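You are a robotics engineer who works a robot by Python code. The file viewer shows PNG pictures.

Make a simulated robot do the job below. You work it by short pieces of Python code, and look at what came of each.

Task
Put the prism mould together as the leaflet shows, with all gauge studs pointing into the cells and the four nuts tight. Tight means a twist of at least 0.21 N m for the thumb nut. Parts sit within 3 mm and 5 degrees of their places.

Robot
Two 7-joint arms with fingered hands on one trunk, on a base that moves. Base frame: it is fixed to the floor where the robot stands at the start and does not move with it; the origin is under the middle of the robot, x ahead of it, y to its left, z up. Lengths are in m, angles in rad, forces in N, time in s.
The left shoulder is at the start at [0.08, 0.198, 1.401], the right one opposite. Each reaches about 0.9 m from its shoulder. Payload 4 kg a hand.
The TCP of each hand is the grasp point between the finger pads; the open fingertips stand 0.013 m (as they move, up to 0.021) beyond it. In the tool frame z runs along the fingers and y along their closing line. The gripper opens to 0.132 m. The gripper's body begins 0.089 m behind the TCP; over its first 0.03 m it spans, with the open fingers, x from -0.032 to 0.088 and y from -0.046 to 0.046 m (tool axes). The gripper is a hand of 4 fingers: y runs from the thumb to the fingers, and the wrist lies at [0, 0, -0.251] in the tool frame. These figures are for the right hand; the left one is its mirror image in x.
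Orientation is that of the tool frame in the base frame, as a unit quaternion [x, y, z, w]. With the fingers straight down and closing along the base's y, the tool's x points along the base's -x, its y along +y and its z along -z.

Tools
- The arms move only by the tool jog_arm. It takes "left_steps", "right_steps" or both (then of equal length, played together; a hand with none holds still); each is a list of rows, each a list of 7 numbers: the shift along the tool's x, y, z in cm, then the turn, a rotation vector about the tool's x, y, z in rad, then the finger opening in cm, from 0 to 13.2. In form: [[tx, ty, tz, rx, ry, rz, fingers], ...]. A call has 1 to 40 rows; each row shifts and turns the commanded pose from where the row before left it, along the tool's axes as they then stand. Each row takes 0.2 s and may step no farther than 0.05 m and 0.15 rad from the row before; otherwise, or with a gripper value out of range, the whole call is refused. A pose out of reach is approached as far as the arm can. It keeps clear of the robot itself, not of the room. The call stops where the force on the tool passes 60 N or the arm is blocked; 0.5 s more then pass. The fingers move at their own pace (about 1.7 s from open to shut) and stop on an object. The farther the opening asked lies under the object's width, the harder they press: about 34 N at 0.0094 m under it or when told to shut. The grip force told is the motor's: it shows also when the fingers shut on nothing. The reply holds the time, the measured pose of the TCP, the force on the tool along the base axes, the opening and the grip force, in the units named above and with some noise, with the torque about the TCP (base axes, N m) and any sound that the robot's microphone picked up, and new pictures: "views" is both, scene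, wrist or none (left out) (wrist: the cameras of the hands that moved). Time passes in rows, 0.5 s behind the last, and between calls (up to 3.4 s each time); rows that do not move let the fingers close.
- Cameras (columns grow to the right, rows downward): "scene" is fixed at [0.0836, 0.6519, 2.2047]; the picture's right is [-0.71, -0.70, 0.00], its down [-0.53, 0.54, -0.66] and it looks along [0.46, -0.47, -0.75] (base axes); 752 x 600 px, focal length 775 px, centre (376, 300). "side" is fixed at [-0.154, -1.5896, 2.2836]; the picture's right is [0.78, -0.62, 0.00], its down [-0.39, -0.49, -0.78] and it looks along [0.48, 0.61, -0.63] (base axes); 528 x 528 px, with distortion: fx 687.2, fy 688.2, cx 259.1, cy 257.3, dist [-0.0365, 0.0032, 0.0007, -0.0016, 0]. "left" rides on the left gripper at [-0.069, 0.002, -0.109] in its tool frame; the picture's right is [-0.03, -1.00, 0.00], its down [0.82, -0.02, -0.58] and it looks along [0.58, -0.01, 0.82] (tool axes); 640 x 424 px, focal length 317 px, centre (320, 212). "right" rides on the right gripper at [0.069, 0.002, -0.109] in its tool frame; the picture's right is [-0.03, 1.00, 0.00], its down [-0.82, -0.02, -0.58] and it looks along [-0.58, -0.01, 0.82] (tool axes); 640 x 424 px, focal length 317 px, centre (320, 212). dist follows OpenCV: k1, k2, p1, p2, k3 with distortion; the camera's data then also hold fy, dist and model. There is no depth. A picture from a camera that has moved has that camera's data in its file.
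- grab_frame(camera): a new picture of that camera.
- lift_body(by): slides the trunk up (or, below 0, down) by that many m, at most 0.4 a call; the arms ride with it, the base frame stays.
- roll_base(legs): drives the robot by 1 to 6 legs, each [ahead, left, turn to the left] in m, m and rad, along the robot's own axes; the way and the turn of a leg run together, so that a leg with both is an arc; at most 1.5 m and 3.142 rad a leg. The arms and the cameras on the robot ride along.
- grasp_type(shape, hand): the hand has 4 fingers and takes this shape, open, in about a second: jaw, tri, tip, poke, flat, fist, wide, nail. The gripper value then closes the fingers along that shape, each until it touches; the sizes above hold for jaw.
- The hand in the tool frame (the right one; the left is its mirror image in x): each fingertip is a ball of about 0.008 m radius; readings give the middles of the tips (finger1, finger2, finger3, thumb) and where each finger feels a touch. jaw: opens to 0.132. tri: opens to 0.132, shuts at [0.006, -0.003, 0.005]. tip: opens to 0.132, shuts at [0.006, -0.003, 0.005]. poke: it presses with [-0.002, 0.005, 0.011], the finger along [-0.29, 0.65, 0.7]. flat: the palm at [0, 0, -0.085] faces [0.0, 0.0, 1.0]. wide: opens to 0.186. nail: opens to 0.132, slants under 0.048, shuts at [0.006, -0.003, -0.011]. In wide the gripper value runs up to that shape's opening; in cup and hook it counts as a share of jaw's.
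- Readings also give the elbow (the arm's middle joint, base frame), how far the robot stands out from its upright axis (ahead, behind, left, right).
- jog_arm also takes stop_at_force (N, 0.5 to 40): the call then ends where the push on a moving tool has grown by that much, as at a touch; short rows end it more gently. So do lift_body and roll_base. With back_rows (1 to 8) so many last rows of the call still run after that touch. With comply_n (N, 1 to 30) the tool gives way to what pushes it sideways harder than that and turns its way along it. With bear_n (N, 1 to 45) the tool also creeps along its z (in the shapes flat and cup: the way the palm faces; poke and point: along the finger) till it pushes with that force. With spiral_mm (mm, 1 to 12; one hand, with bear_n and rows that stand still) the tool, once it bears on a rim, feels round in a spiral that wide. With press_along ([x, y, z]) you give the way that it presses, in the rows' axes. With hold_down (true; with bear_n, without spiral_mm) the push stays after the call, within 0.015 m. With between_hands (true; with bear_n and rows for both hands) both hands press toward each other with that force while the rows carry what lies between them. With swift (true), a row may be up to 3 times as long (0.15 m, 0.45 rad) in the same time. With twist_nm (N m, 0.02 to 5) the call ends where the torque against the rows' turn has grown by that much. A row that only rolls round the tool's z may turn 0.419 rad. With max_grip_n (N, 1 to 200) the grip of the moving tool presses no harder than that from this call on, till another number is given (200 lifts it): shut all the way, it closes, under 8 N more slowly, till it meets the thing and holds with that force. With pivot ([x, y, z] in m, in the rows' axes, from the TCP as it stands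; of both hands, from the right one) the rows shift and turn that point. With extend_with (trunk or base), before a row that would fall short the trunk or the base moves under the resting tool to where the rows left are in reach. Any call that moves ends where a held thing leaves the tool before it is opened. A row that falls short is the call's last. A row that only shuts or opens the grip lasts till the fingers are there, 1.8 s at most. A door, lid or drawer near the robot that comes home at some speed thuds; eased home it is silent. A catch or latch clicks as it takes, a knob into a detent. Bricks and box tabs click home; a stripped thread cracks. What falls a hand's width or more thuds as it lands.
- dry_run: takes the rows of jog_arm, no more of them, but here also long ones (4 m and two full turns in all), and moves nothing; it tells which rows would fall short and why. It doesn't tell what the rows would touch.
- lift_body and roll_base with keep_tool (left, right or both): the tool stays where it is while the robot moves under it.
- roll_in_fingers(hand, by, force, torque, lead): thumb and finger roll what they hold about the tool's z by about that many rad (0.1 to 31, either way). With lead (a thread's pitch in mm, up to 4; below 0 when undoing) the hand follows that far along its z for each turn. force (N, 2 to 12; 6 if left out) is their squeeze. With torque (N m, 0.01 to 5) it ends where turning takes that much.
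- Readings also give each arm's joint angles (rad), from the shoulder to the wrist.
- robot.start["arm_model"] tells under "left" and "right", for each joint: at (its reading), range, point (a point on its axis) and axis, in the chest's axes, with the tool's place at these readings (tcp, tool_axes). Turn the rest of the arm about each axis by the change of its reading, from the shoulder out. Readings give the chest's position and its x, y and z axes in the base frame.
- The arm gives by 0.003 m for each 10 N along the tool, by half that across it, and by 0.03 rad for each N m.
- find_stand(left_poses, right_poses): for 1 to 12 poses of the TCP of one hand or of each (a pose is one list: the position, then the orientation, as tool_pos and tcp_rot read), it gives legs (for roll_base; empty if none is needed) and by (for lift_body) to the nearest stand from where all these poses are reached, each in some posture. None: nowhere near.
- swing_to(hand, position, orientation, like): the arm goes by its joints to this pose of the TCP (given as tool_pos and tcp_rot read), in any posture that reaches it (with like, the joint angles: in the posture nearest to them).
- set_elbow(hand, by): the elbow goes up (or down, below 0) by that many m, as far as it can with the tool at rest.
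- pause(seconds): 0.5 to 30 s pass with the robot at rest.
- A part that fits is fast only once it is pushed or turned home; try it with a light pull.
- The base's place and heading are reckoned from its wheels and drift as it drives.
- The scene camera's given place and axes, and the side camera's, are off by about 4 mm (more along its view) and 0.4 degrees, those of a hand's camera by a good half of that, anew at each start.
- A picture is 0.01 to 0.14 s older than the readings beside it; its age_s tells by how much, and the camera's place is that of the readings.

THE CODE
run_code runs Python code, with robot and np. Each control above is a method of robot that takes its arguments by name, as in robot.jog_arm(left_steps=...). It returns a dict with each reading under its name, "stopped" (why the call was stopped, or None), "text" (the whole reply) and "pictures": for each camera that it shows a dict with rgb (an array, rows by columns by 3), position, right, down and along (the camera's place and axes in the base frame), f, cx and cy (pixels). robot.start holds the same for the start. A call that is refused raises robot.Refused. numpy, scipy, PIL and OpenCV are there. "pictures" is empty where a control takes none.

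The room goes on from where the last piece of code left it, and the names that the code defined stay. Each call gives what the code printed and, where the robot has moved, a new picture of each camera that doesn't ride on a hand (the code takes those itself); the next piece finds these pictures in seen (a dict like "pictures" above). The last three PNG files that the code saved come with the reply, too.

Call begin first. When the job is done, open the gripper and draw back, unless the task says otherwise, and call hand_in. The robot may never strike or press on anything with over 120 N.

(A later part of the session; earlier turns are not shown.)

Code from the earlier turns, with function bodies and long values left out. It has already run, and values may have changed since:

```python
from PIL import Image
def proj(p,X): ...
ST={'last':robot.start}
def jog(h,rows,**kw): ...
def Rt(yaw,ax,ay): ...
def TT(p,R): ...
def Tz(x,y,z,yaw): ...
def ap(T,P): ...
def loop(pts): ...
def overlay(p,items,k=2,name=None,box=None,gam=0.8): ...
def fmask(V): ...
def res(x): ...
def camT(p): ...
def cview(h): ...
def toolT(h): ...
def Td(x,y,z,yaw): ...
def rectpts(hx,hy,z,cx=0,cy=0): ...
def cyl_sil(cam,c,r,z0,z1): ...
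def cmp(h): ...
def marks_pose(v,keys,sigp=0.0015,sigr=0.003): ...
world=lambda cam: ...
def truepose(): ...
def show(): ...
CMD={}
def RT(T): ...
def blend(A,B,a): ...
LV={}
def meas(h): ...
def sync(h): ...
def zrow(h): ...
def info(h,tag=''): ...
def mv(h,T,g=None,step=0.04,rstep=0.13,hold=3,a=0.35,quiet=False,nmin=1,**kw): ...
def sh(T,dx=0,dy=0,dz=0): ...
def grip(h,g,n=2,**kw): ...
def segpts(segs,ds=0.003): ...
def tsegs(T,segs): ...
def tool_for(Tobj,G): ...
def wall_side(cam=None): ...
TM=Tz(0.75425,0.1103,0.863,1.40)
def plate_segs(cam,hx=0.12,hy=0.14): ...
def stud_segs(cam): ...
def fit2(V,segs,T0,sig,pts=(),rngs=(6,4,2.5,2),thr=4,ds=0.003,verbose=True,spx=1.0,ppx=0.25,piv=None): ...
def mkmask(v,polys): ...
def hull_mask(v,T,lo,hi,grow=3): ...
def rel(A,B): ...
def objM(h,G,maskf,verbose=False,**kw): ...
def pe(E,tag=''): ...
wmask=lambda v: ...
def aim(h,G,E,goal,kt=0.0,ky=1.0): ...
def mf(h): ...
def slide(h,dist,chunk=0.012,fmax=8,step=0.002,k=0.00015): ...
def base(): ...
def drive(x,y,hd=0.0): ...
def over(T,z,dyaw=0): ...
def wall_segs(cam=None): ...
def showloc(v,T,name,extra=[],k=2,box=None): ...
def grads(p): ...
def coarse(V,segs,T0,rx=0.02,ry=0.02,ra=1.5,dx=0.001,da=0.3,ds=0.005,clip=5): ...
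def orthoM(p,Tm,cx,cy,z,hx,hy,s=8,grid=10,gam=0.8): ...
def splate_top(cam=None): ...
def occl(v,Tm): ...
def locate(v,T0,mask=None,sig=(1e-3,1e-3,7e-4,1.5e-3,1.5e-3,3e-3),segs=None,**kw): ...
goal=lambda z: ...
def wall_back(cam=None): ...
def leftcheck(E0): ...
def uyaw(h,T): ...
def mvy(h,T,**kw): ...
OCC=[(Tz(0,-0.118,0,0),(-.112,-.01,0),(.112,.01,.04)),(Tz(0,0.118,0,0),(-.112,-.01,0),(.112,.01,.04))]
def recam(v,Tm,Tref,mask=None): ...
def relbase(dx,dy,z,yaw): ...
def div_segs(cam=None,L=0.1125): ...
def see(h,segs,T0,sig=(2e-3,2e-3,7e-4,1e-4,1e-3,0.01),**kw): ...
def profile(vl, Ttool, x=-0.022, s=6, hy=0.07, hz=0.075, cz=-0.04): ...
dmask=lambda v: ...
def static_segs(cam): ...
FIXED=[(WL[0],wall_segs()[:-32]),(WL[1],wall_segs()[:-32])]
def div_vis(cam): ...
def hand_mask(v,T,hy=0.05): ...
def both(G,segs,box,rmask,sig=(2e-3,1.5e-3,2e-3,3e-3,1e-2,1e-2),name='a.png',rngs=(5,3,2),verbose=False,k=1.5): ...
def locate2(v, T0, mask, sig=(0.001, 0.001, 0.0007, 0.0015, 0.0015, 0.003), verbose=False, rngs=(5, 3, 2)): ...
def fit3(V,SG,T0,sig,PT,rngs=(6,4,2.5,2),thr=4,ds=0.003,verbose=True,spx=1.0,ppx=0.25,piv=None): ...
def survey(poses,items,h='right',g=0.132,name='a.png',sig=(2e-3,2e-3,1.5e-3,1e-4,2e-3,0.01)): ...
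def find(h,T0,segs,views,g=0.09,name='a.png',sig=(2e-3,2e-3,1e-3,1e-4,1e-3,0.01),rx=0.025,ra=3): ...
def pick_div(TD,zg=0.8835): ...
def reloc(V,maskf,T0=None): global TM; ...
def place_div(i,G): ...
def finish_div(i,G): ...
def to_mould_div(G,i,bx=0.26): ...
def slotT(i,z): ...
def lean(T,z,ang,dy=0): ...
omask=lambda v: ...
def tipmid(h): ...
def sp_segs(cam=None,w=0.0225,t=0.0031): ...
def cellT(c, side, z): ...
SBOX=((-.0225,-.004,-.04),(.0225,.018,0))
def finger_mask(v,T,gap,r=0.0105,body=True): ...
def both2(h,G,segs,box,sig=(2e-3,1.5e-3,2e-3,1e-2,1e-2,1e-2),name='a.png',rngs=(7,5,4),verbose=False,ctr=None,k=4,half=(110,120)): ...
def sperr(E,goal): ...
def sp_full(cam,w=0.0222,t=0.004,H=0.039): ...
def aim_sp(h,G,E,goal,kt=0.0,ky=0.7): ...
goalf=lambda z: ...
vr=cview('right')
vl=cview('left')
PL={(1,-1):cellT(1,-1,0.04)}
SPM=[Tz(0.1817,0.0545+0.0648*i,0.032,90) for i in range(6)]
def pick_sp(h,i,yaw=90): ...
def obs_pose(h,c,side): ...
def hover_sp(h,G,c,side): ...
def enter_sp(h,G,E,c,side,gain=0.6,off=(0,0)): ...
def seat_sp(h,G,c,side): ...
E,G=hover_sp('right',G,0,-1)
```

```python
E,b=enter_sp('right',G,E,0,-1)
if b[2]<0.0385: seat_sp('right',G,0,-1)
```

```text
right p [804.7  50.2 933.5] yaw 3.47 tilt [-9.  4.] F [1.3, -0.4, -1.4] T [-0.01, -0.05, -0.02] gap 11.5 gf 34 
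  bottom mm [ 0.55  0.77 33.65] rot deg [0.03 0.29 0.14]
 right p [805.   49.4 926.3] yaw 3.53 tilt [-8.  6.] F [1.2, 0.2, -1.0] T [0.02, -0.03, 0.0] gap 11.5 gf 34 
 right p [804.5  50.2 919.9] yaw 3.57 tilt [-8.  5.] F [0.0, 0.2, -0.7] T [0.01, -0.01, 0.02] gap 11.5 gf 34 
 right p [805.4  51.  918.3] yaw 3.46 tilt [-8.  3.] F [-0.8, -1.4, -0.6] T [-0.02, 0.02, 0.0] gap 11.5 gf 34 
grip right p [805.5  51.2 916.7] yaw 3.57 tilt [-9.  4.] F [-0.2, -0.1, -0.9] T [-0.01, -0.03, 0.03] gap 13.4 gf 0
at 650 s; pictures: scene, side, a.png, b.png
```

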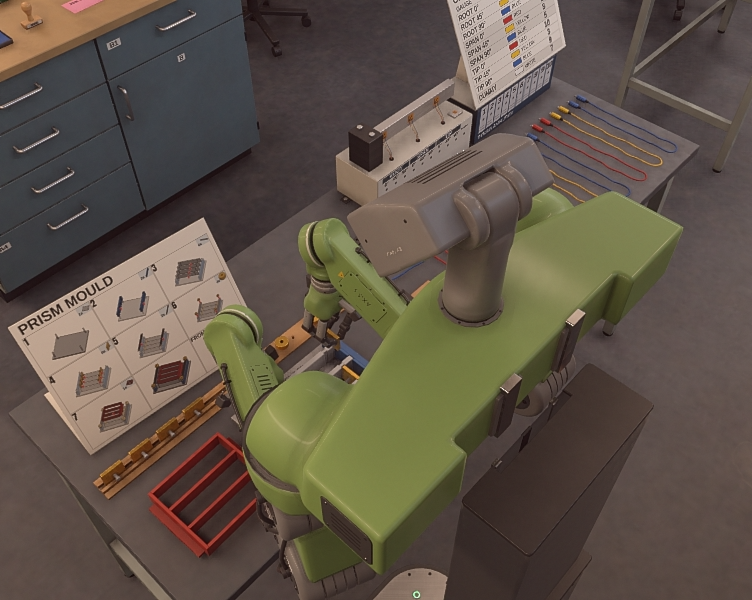

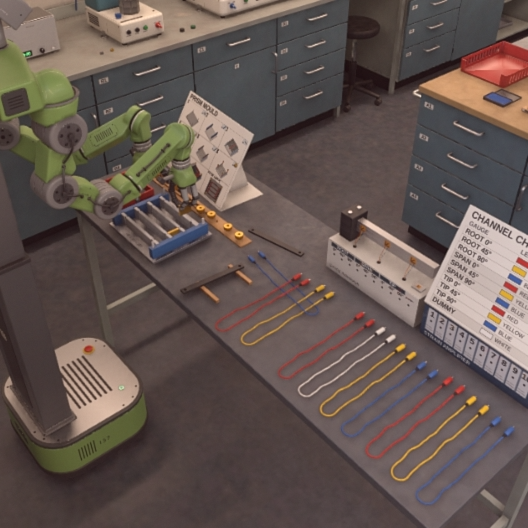

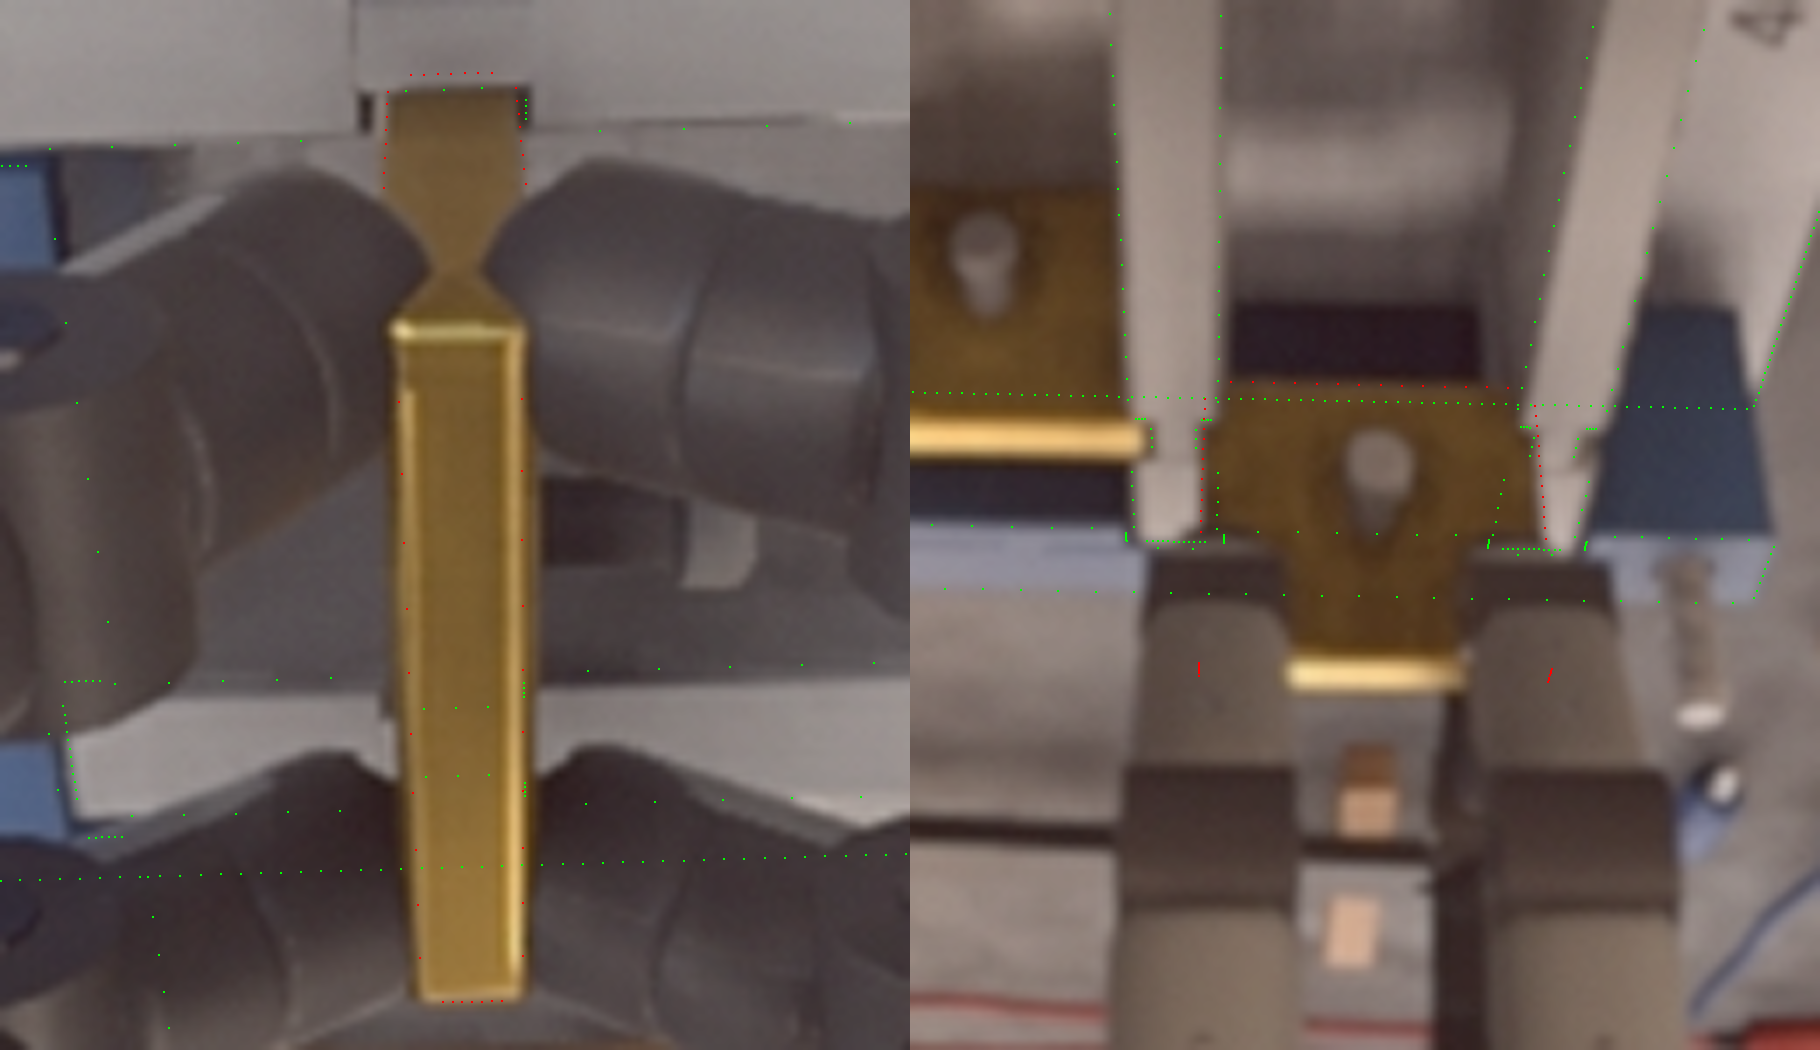

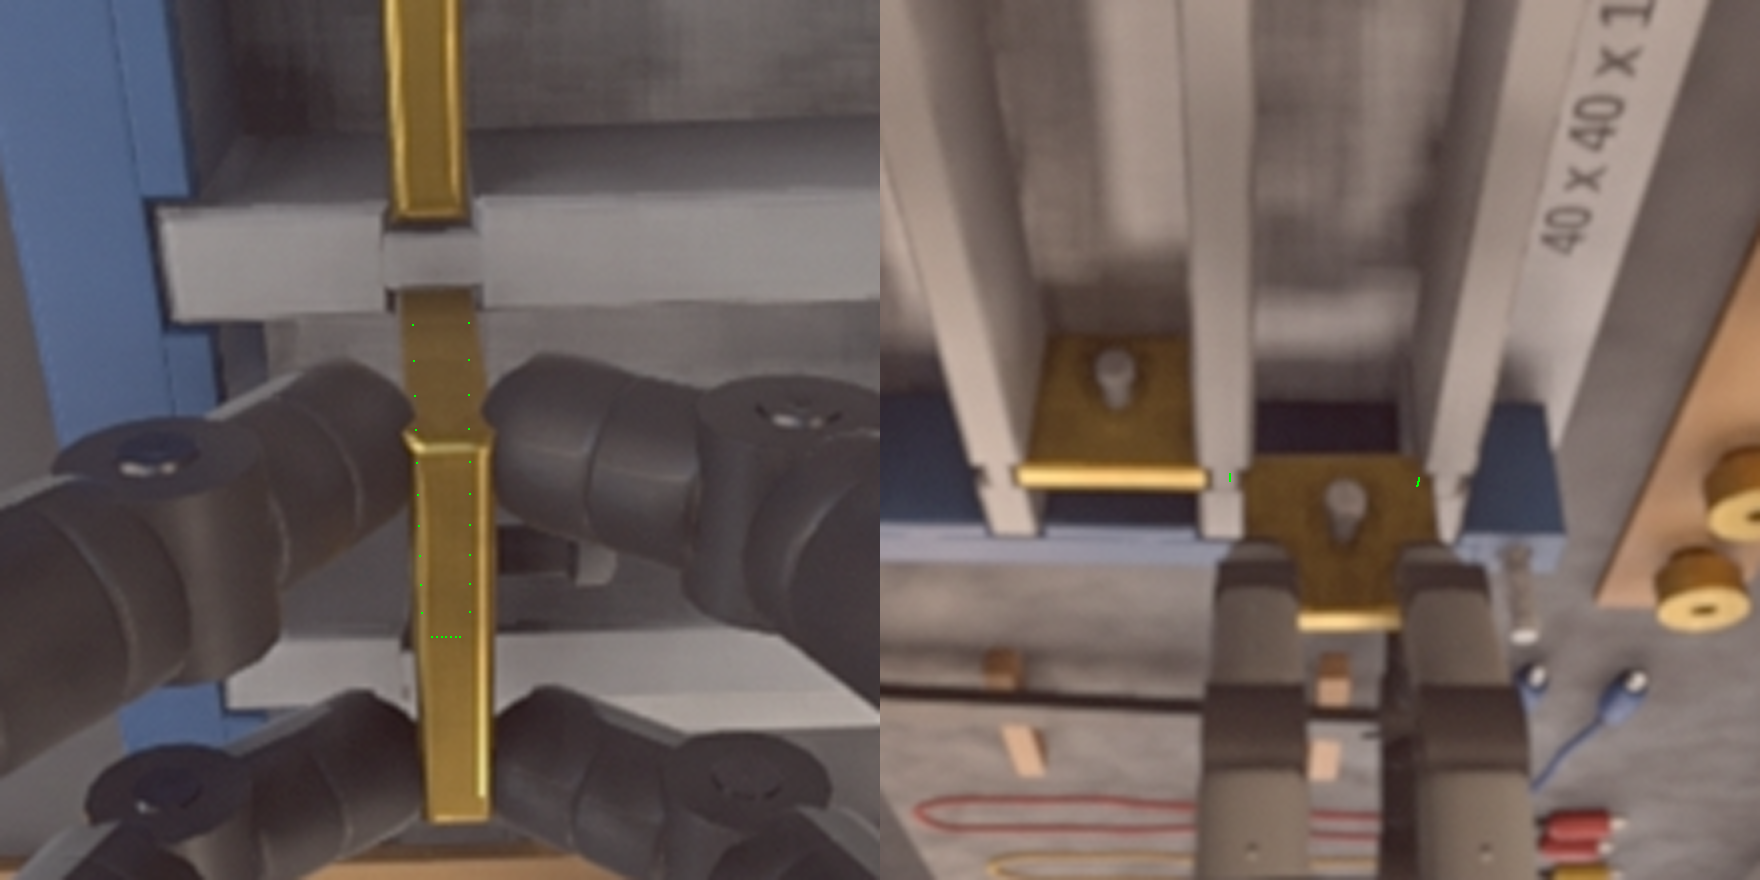

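```python
import inspect
r=robot.pause(seconds=1.0)
print(r['text'][:1500])
```

```text
t: 651.1
left_tool_pos: [0.7812, 0.2209, 0.9625]
left_tcp_rot: [0.726, -0.679, 0.077, 0.071]
left_ft_force: [-0.4, -0.4, 0.6]
left_mean force: [0.08, 0.07, 0.07]
left_wrist_torque: [0.01, 0.0, -0.02]
left_finger_gap: 0.1317
left_finger_force: 0.0
left_shape: jaw
left_fingertips: [[-0.0177, 0.0736, 0.0047], [0.0183, 0.0737, 0.0052], [0.0173, -0.0736, 0.0052], [-0.0184, -0.0736, 0.0054]]
left_joint angles: [-0.403, -0.143, 0.731, 1.393, 2.421, 2.416, -0.443]
left_elbow: [0.4979, 0.3721, 1.1224]
right_tool_pos: [0.8058, 0.0497, 0.9883]
right_tcp_rot: [-0.031, 1.0, 0.002, -0.002]
right_ft_force: [1.1, -0.2, -1.8]
right_mean force: [0.11, -0.03, -1.12]
right_wrist_torque: [0.0, 0.03, 0.01]
right_finger_gap: 0.0135
right_finger_force: 0.1
right_shape: jaw
right_fingertips: [[0.0184, 0.0098, 0.0026], [-0.0181, 0.0103, 0.0025], [-0.0183, -0.0097, 0.0031], [0.0174, -0.0106, 0.0029]]
right_touch: [[0.0181, 0.0036, 0.0031], [-0.0181, 0.0033, 0.003], [-0.0178, -0.005, 0.0028], [0.0177, -0.0036, 0.0023]]
right_joint angles: [-0.04, -0.286, 0.977, 1.332, 1.972, 2.73, 0.44]
right_elbow: [0.5147, 0.0189, 1.1417]
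trunk travel left (down, up): [-0.817, 0.023]
robot x, y, heading: [0.3364, 0.2032, 0.064]
stands out: [0.528, 0.275, 0.286, 0.275]
chest position: [0.3389, 0.2022, 1.4071]
chest axes: [[0.998, 0.0632, -0.0019], [-0.0632, 0.998, 0.0004], [0.002, -0.0003, 1.0]]
at 651 s; pictures: scene, side
```

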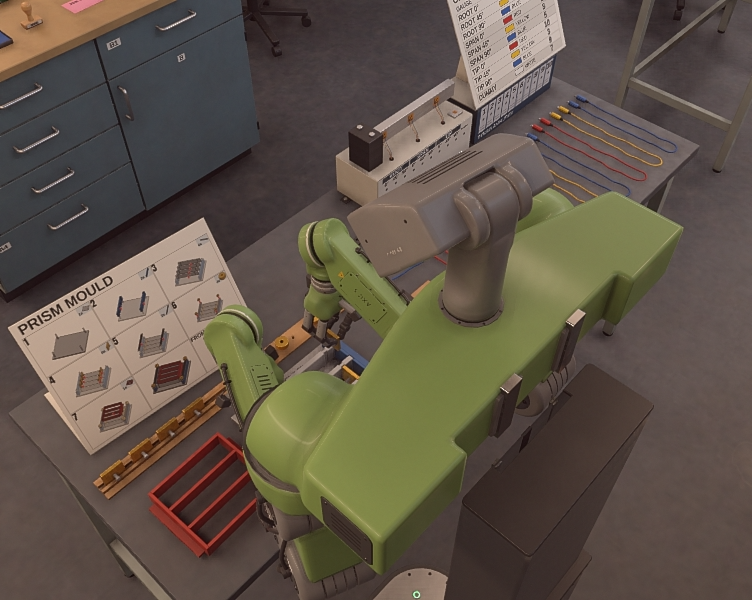

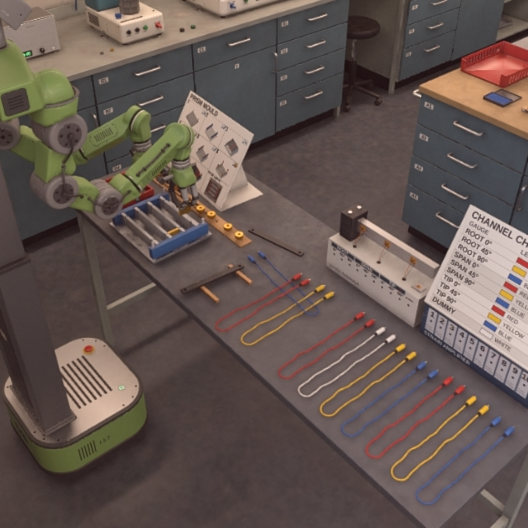

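```python
PL.pop((0,-1),None)
grip('right',0.0,n=3)
print((G[:3,3]*1000).round(1))
v=cview('right')
T,G2=see('right',sp_full,LV['right']['T']@G,sig=(2e-3,1.5e-3,4e-3,0.02,0.03,0.02),rngs=(9,6,4))
overlay(LV['right'],[(T,sp_full)],k=4,box=(240,60,400,300),name='c.png')
print((G2[:3,3]*1000).round(1), G2[:3,:3].round(3))
print(FIXED if len(str(FIXED))<500 else len(FIXED), len(OCC), PL.keys())
```

```text
grip right p [806.3  50.6 988.4] yaw 3.51 tilt [-6.  5.] F [0.5, -0.3, -0.3] T [-0.01, 0.01, 0.03] gap 12.5 gf 34 
[-0.6 -0.2 -2.9]
  in tool [  1.67  -0.28 -11.93] yaw 0.29
[  1.7  -0.3 -11.9] [[-0.999  0.005 -0.042]
 [ 0.005  1.    -0.001]
 [ 0.042 -0.001 -0.999]]
6 6 dict_keys([(1, -1)])
at 652 s; pictures: scene, side, c.png
```

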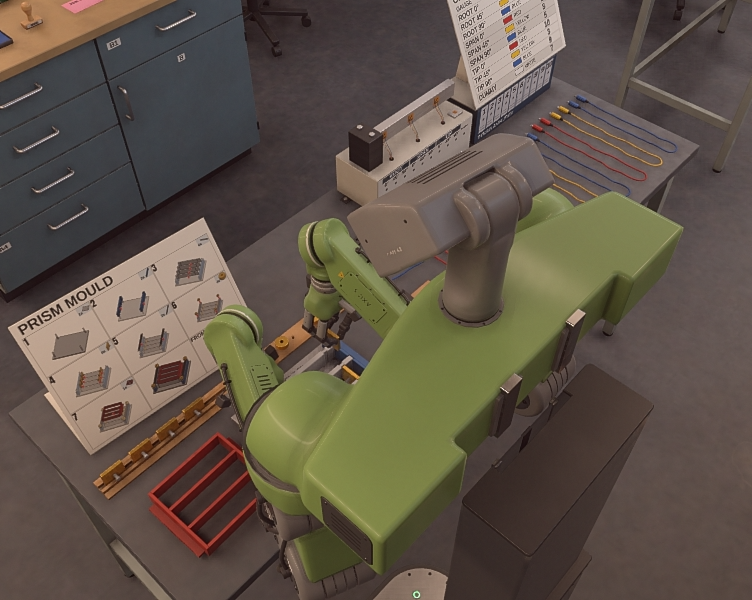

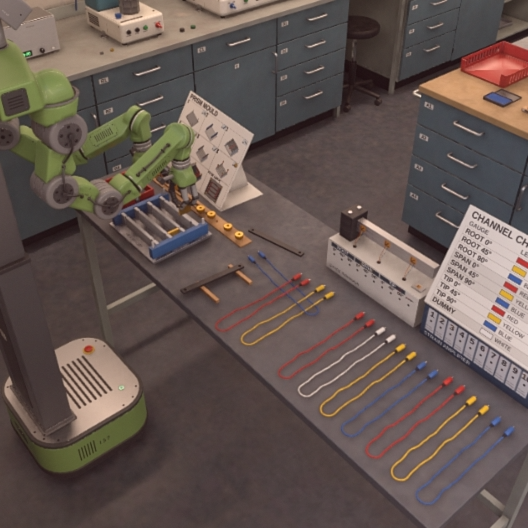

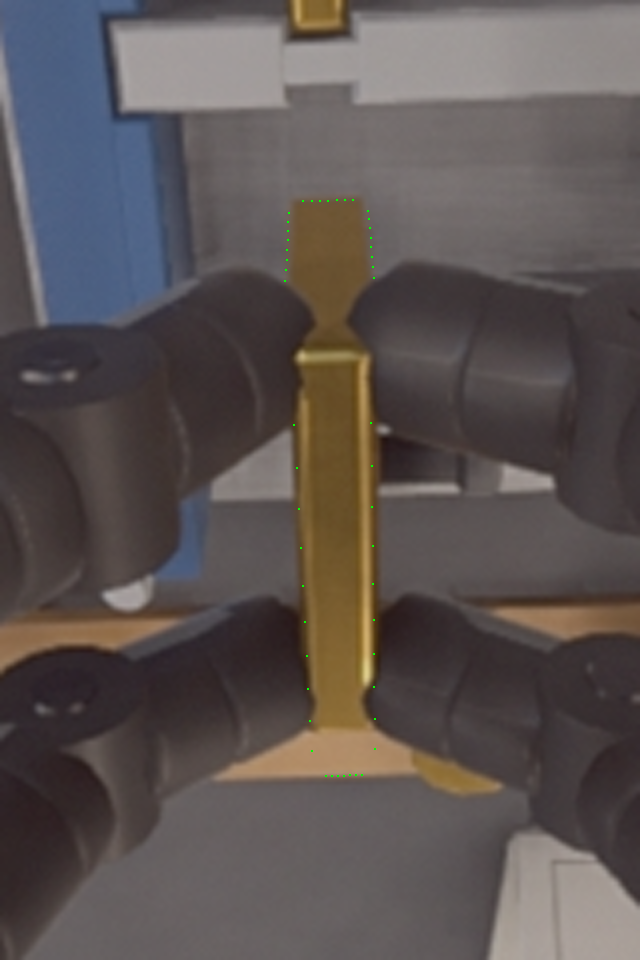

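```python
v=LV['right']
a=overlay(v,[(v['T']@G,sp_full)],k=4,box=(240,60,400,300))
T,G2=see('right',sp_full,LV['right']['T']@G,sig=(1e-3,1e-3,1.5e-3,0.005,0.005,0.01),rngs=(5,4))
b=overlay(v,[(T,sp_full)],k=4,box=(240,60,400,300))
Image.fromarray(np.hstack([a,b])).save('c.png')
print((G2[:3,3]*1000).round(1), G2[:3,:3].round(3))
E,G3=both2('right',G,sp_full,SBOX,sig=(2e-3,1e-3,2e-3,6e-3,1e-2,1e-2));print((G3[:3,3]*1000).round(1), G3[:3,:3].round(3)); print(E.round(4))
```

```text
in tool [ 0.1  -0.24 -2.07] yaw -0.05
[ 0.1 -0.2 -2.1] [[-1.    -0.001  0.004]
 [-0.001  1.     0.005]
 [-0.004  0.005 -1.   ]]
[-0.1 -0.2 -2. ] [[-1.    -0.    -0.002]
 [-0.     1.     0.005]
 [ 0.002  0.005 -1.   ]]
[[ 1.      0.0056  0.0081  0.0535]
 [-0.0056  1.      0.0012 -0.0839]
 [-0.0081 -0.0012  1.      0.1269]
 [ 0.      0.      0.      1.    ]]
at 652 s; pictures: c.png, a.png
```

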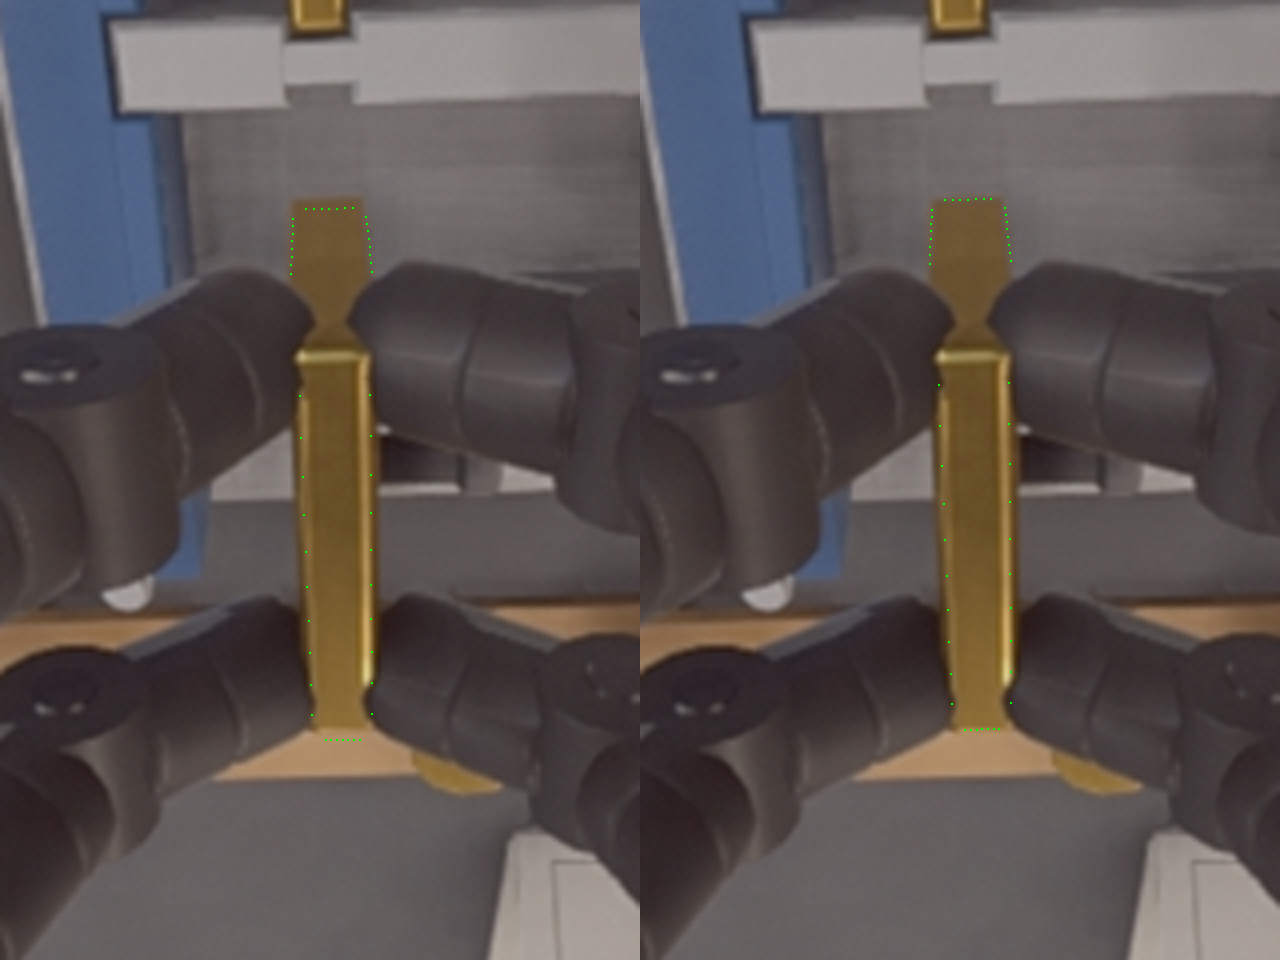

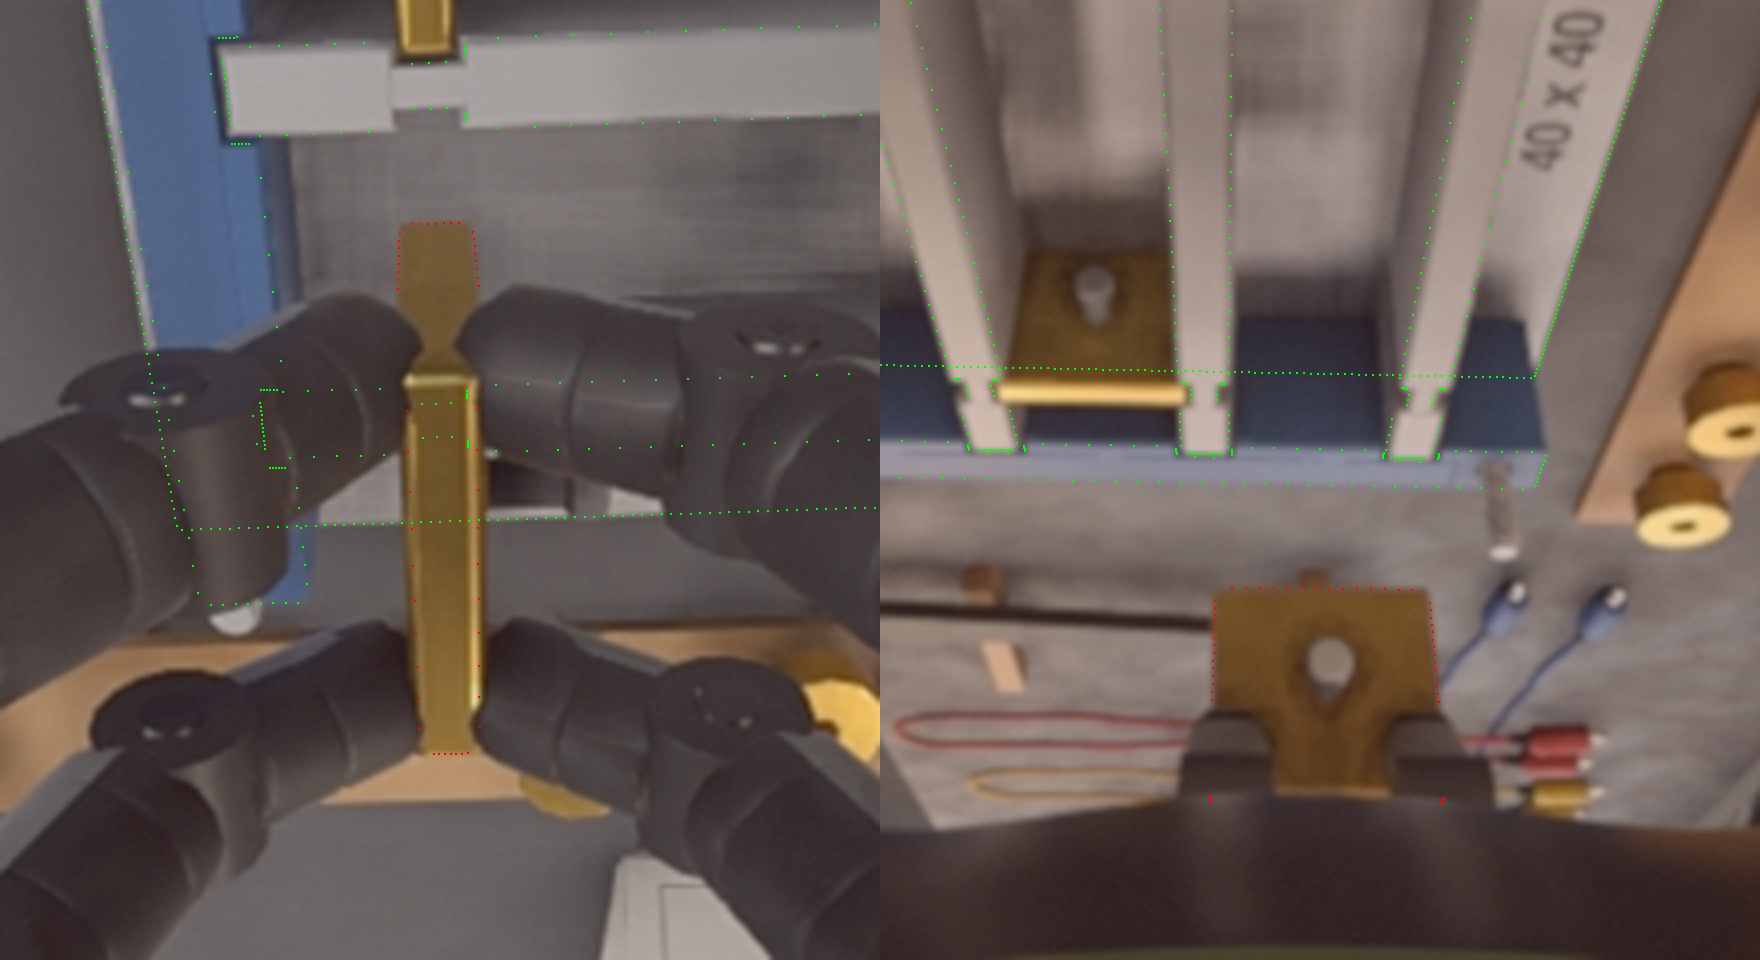

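```python
G=G3
def seat_sp(h,G,c,side):
    z=meas(h)[2,3]-TM[2,3];st=slide(h,z-0.0558,chunk=0.006,fmax=6)
    z=meas(h)[2,3]-TM[2,3];assert z<0.060,z
    grip(h,0.0135,n=2);grip(h,0.020,n=4)
    print('weight',mf(h))
    r=mv(h,sh(CMD[h],dz=0.012),step=0.004,hold=3,quiet=True);print('weight',mf(h))
    vr=cview('right');vl=cview('left');ims=[]
    for w in(vr,vl):
        u,v_=proj(w,ap(TM,cellT(c,side,0.03)[:3,3]))[0];u=int(np.clip(u,110,530));v_=int(np.clip(v_,110,314))
        ims.append(overlay(w,[(TM@cellT(c,side,0.04),sp_segs)],k=4,box=(u-110,v_-110,u+110,v_+110)))
    Image.fromarray(np.hstack(ims)).save('b.png')
def leave_sp(h,c,side):
    mv(h,TT([*CMD[h][:2,3],TM[2,3]+0.125],RT(CMD[h])),step=0.02,hold=1,quiet=True);PL[(c,side)]=cellT(c,side,0.04)
E,G=hover_sp('right',G,0,-1)
E,b=enter_sp('right',G,E,0,-1)
print(b)
if b[2]<0.0385: seat_sp('right',G,0,-1)
```

```text
bottom mm [-0.64 -0.5  48.21] rot deg [-0.03 -0.2  -0.05]
  bottom mm [ 0.02  0.06 44.02] rot deg [-0.02 -0.17 -0.01]
  bottom mm [-0.3   1.16 42.99] rot deg [ 0.02 -0.14  0.03]
 right p [804.   50.7 933. ] yaw 2.98 tilt [8. 5.] F [1.3, -0.8, 0.2] T [-0.01, -0.04, 0.03] gap 12.4 gf 34 
  bottom mm [ 0.75  0.75 32.62] rot deg [-0.15 -0.2   0.04]
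[0.0008 0.0007 0.0326]
 right p [805.7  50.  926.1] yaw 3.02 tilt [5. 6.] F [-1.9, -0.6, 0.8] T [-0.01, 0.0, 0.0] gap 12.4 gf 34 
 right p [804.9  50.2 920.5] yaw 3.00 tilt [7. 8.] F [2.3, 0.9, -0.2] T [0.03, -0.06, 0.02] gap 12.4 gf 34 
 right p [804.7  50.2 919.6] yaw 2.95 tilt [7. 6.] F [1.9, 0.0, 1.4] T [-0.02, -0.04, 0.02] gap 12.4 gf 34 
grip right p [804.3  50.2 919.4] yaw 2.95 tilt [6. 6.] F [0.7, -0.4, -1.7] T [-0.02, -0.02, -0.02] gap 14.2 gf 0 
grip right p [804.4  50.2 919.9] yaw 2.95 tilt [6. 6.] F [-0.4, -0.6, -0.9] T [0.0, 0.0, -0.01] gap 20.2 gf 0 
weight [ 0.12 -0.14 -0.33]
weight [ 0.15 -0.11 -0.2 ]
at 669 s; pictures: scene, side, a.png, b.png
```

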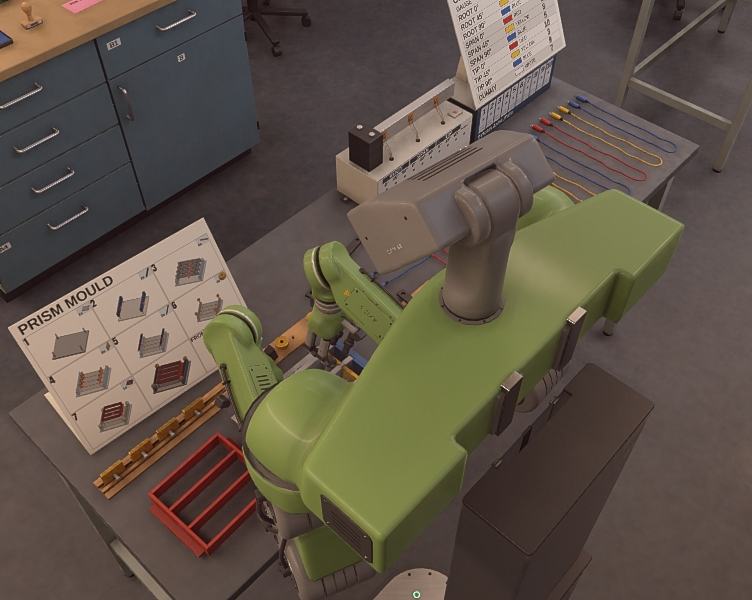

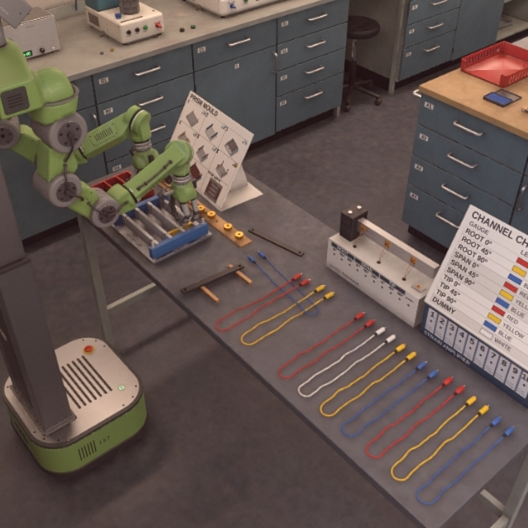

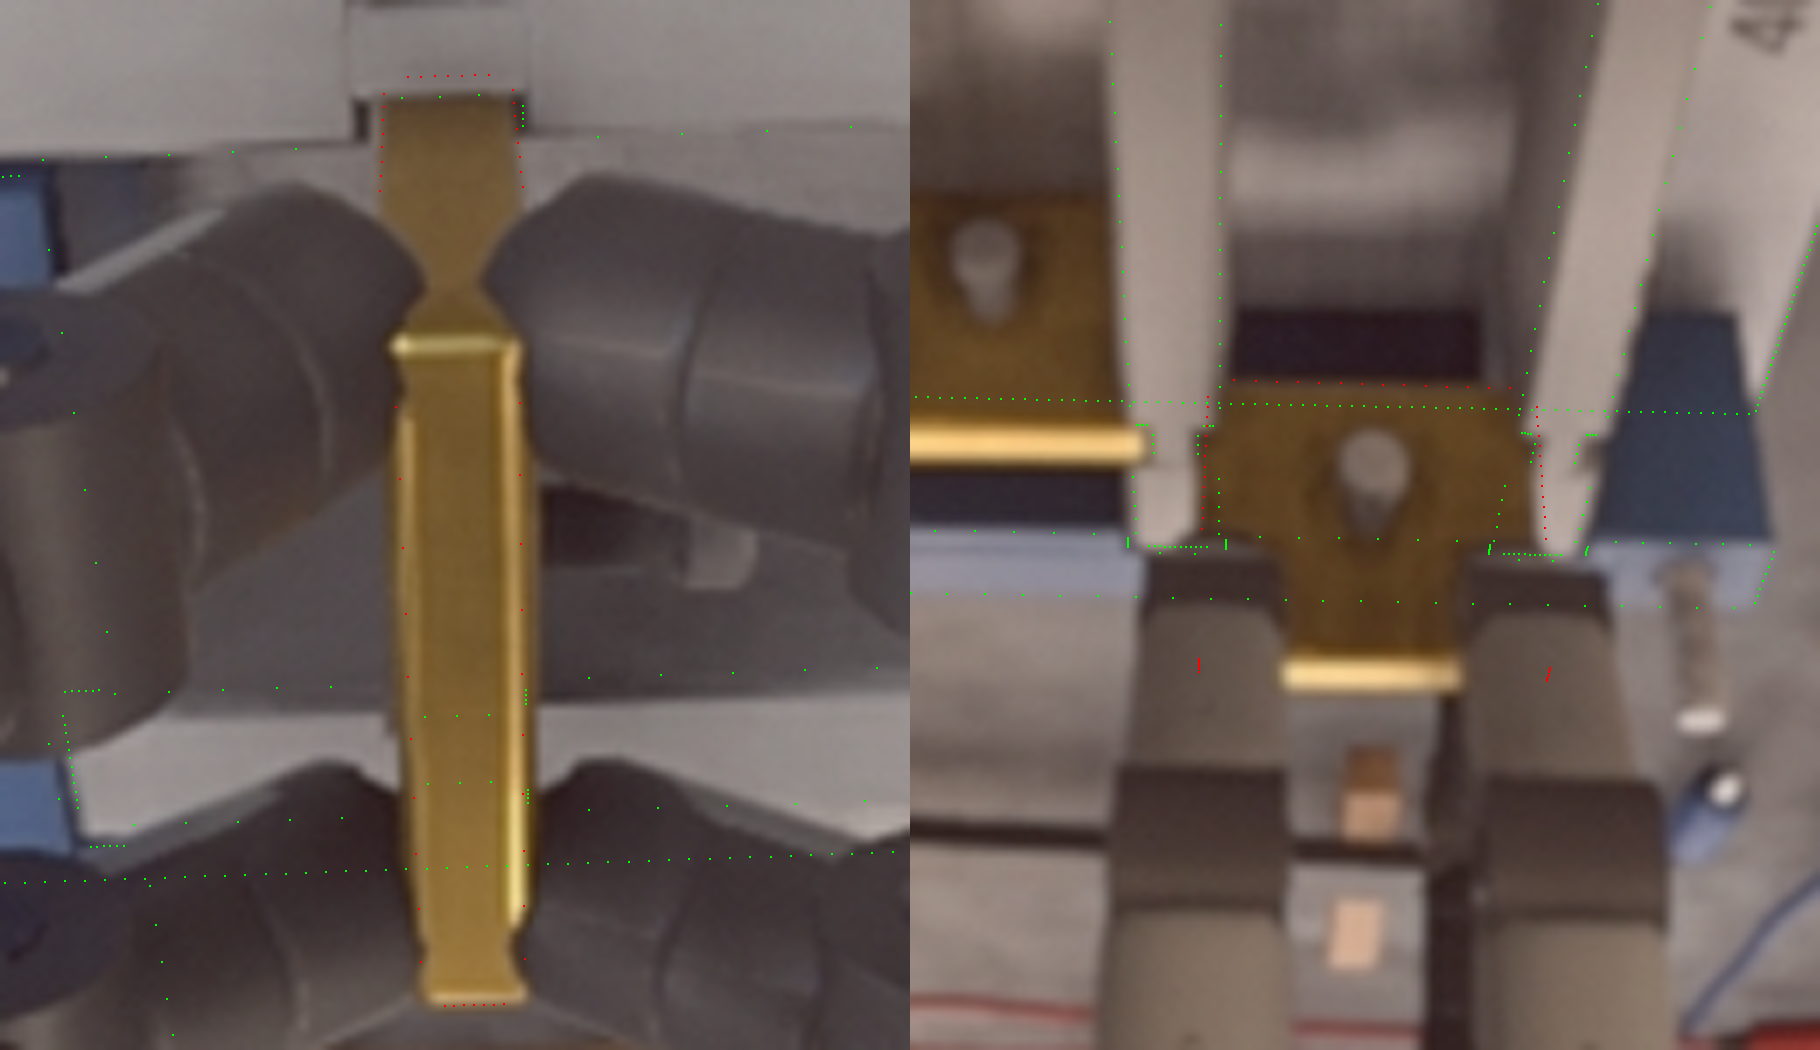

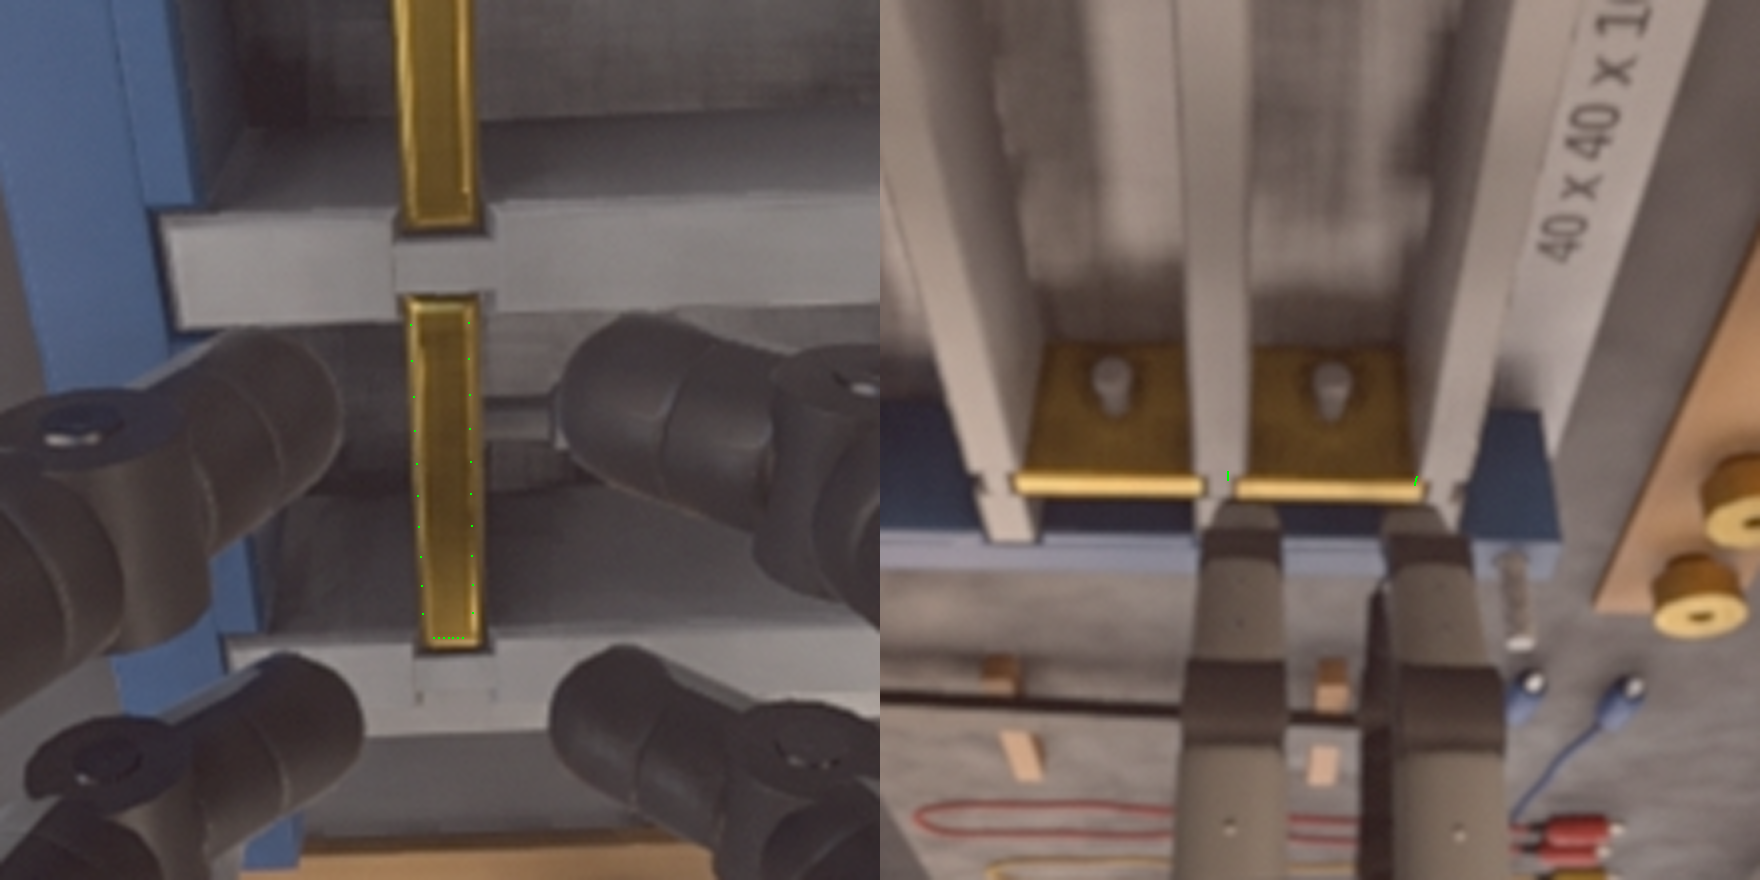

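```python
leave_sp('right',0,-1)
mv('left',TM@Td(0.05,0.36,0.15,100),quiet=True)
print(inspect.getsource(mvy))
print(SPM[2][:3,3], base())
G=pick_sp('right',2)
print((G[:3,3]*1000).round(1))
```

```text
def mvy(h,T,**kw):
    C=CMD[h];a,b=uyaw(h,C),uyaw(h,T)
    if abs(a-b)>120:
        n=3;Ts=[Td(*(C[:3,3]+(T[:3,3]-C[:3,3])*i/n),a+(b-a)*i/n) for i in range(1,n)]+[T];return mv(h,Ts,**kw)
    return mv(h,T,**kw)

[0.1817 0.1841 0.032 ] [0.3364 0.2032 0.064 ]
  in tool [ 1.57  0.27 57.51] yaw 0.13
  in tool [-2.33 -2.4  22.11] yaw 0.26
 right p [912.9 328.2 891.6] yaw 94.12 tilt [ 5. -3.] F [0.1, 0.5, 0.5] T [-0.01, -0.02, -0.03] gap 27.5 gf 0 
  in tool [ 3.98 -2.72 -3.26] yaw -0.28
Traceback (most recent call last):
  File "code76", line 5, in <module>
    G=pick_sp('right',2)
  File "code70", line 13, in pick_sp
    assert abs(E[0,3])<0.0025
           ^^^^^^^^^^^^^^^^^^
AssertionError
at 682 s; pictures: scene, side, b.png
```

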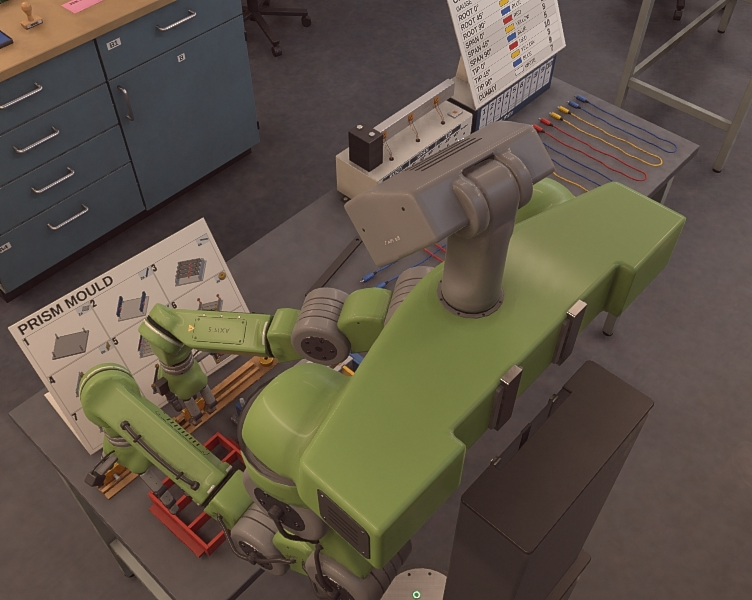

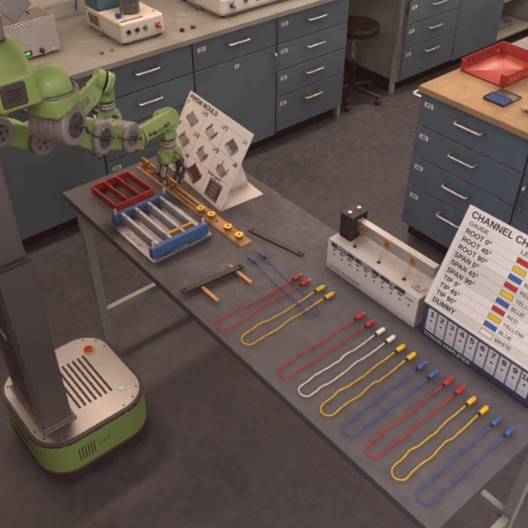

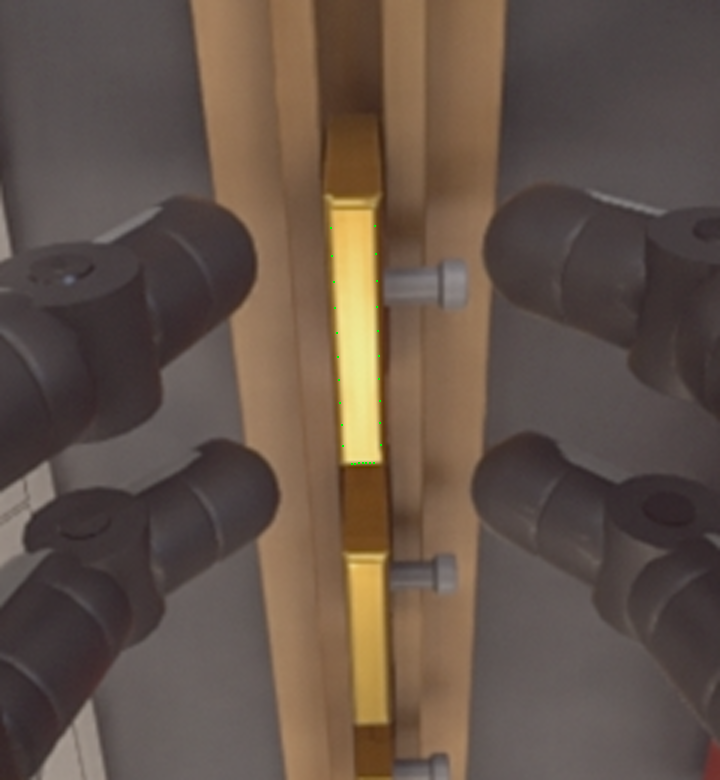

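```python
h='right'
r=jog(h,[zrow(h)]*3); print(r['text'][:1800])
meas(h);v=cview(h);T=TM@SPM[2]
sg=(3e-3,3e-3,2e-4,1e-4,1e-4,0.005)
T,E=see(h,sp_segs,T,sig=sg,rngs=(12,8,5,4))
overlay(LV[h],[(T,sp_segs)],k=3,box=(200,60,440,340),name='b.png')
print((np.linalg.inv(TM)@T)[:3,3], CMD[h][:3,3], meas(h)[:3,3])
```

```text
t: 682.2
left_tool_pos: [0.7698, 0.4904, 1.0124]
left_tcp_rot: [0.786, -0.619, 0.001, -0.002]
left_ft_force: [0.7, -0.3, -0.1]
left_mean force: [-0.09, -0.13, -0.09]
left_wrist_torque: [-0.02, -0.01, -0.01]
left_finger_gap: 0.1317
left_finger_force: 0.1
left_shape: jaw
left_fingertips: [[-0.0177, 0.0736, 0.0047], [0.0183, 0.0737, 0.0052], [0.0173, -0.0736, 0.0052], [-0.0184, -0.0736, 0.0054]]
left_joint angles: [0.166, -0.387, 1.154, 1.23, 2.042, 2.642, -1.089]
left_elbow: [0.4812, 0.4231, 1.1728]
right_tool_pos: [0.9131, 0.3282, 0.8915]
right_tcp_rot: [0.732, -0.681, 0.003, -0.001]
right_ft_force: [-0.2, -0.3, 1.0]
right_mean force: [-0.19, 0.07, 0.19]
right_wrist_torque: [0.02, -0.04, 0.0]
right_finger_gap: 0.0275
right_finger_force: 0.1
right_shape: jaw
right_fingertips: [[0.0182, 0.0225, 0.0053], [-0.0173, 0.022, 0.0054], [-0.0179, -0.0223, 0.0057], [0.0183, -0.0224, 0.005]]
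right_joint angles: [-0.518, 0.88, -0.005, 0.513, 2.637, 1.656, 0.012]
right_elbow: [0.6635, 0.1666, 1.236]
right joints allow a turn about the tool's z of: [2.967, -2.967]
trunk travel left (down, up): [-0.833, 0.007]
robot x, y, heading: [0.3364, 0.2032, 0.064]
stands out: [0.646, 0.275, 0.355, 0.289]
chest position: [0.3404, 0.2035, 1.4236]
chest axes: [[0.998, 0.0632, -0.0025], [-0.0632, 0.998, -0.001], [0.0025, 0.0012, 1.0]]
  in tool [ 3.82 -2.76 -3.38] yaw -0.32
[0.1811 0.1825 0.032 ] [0.9139 0.3273 0.8932] [0.9129 0.3282 0.8915]
at 682 s; pictures: scene, side, b.png
```

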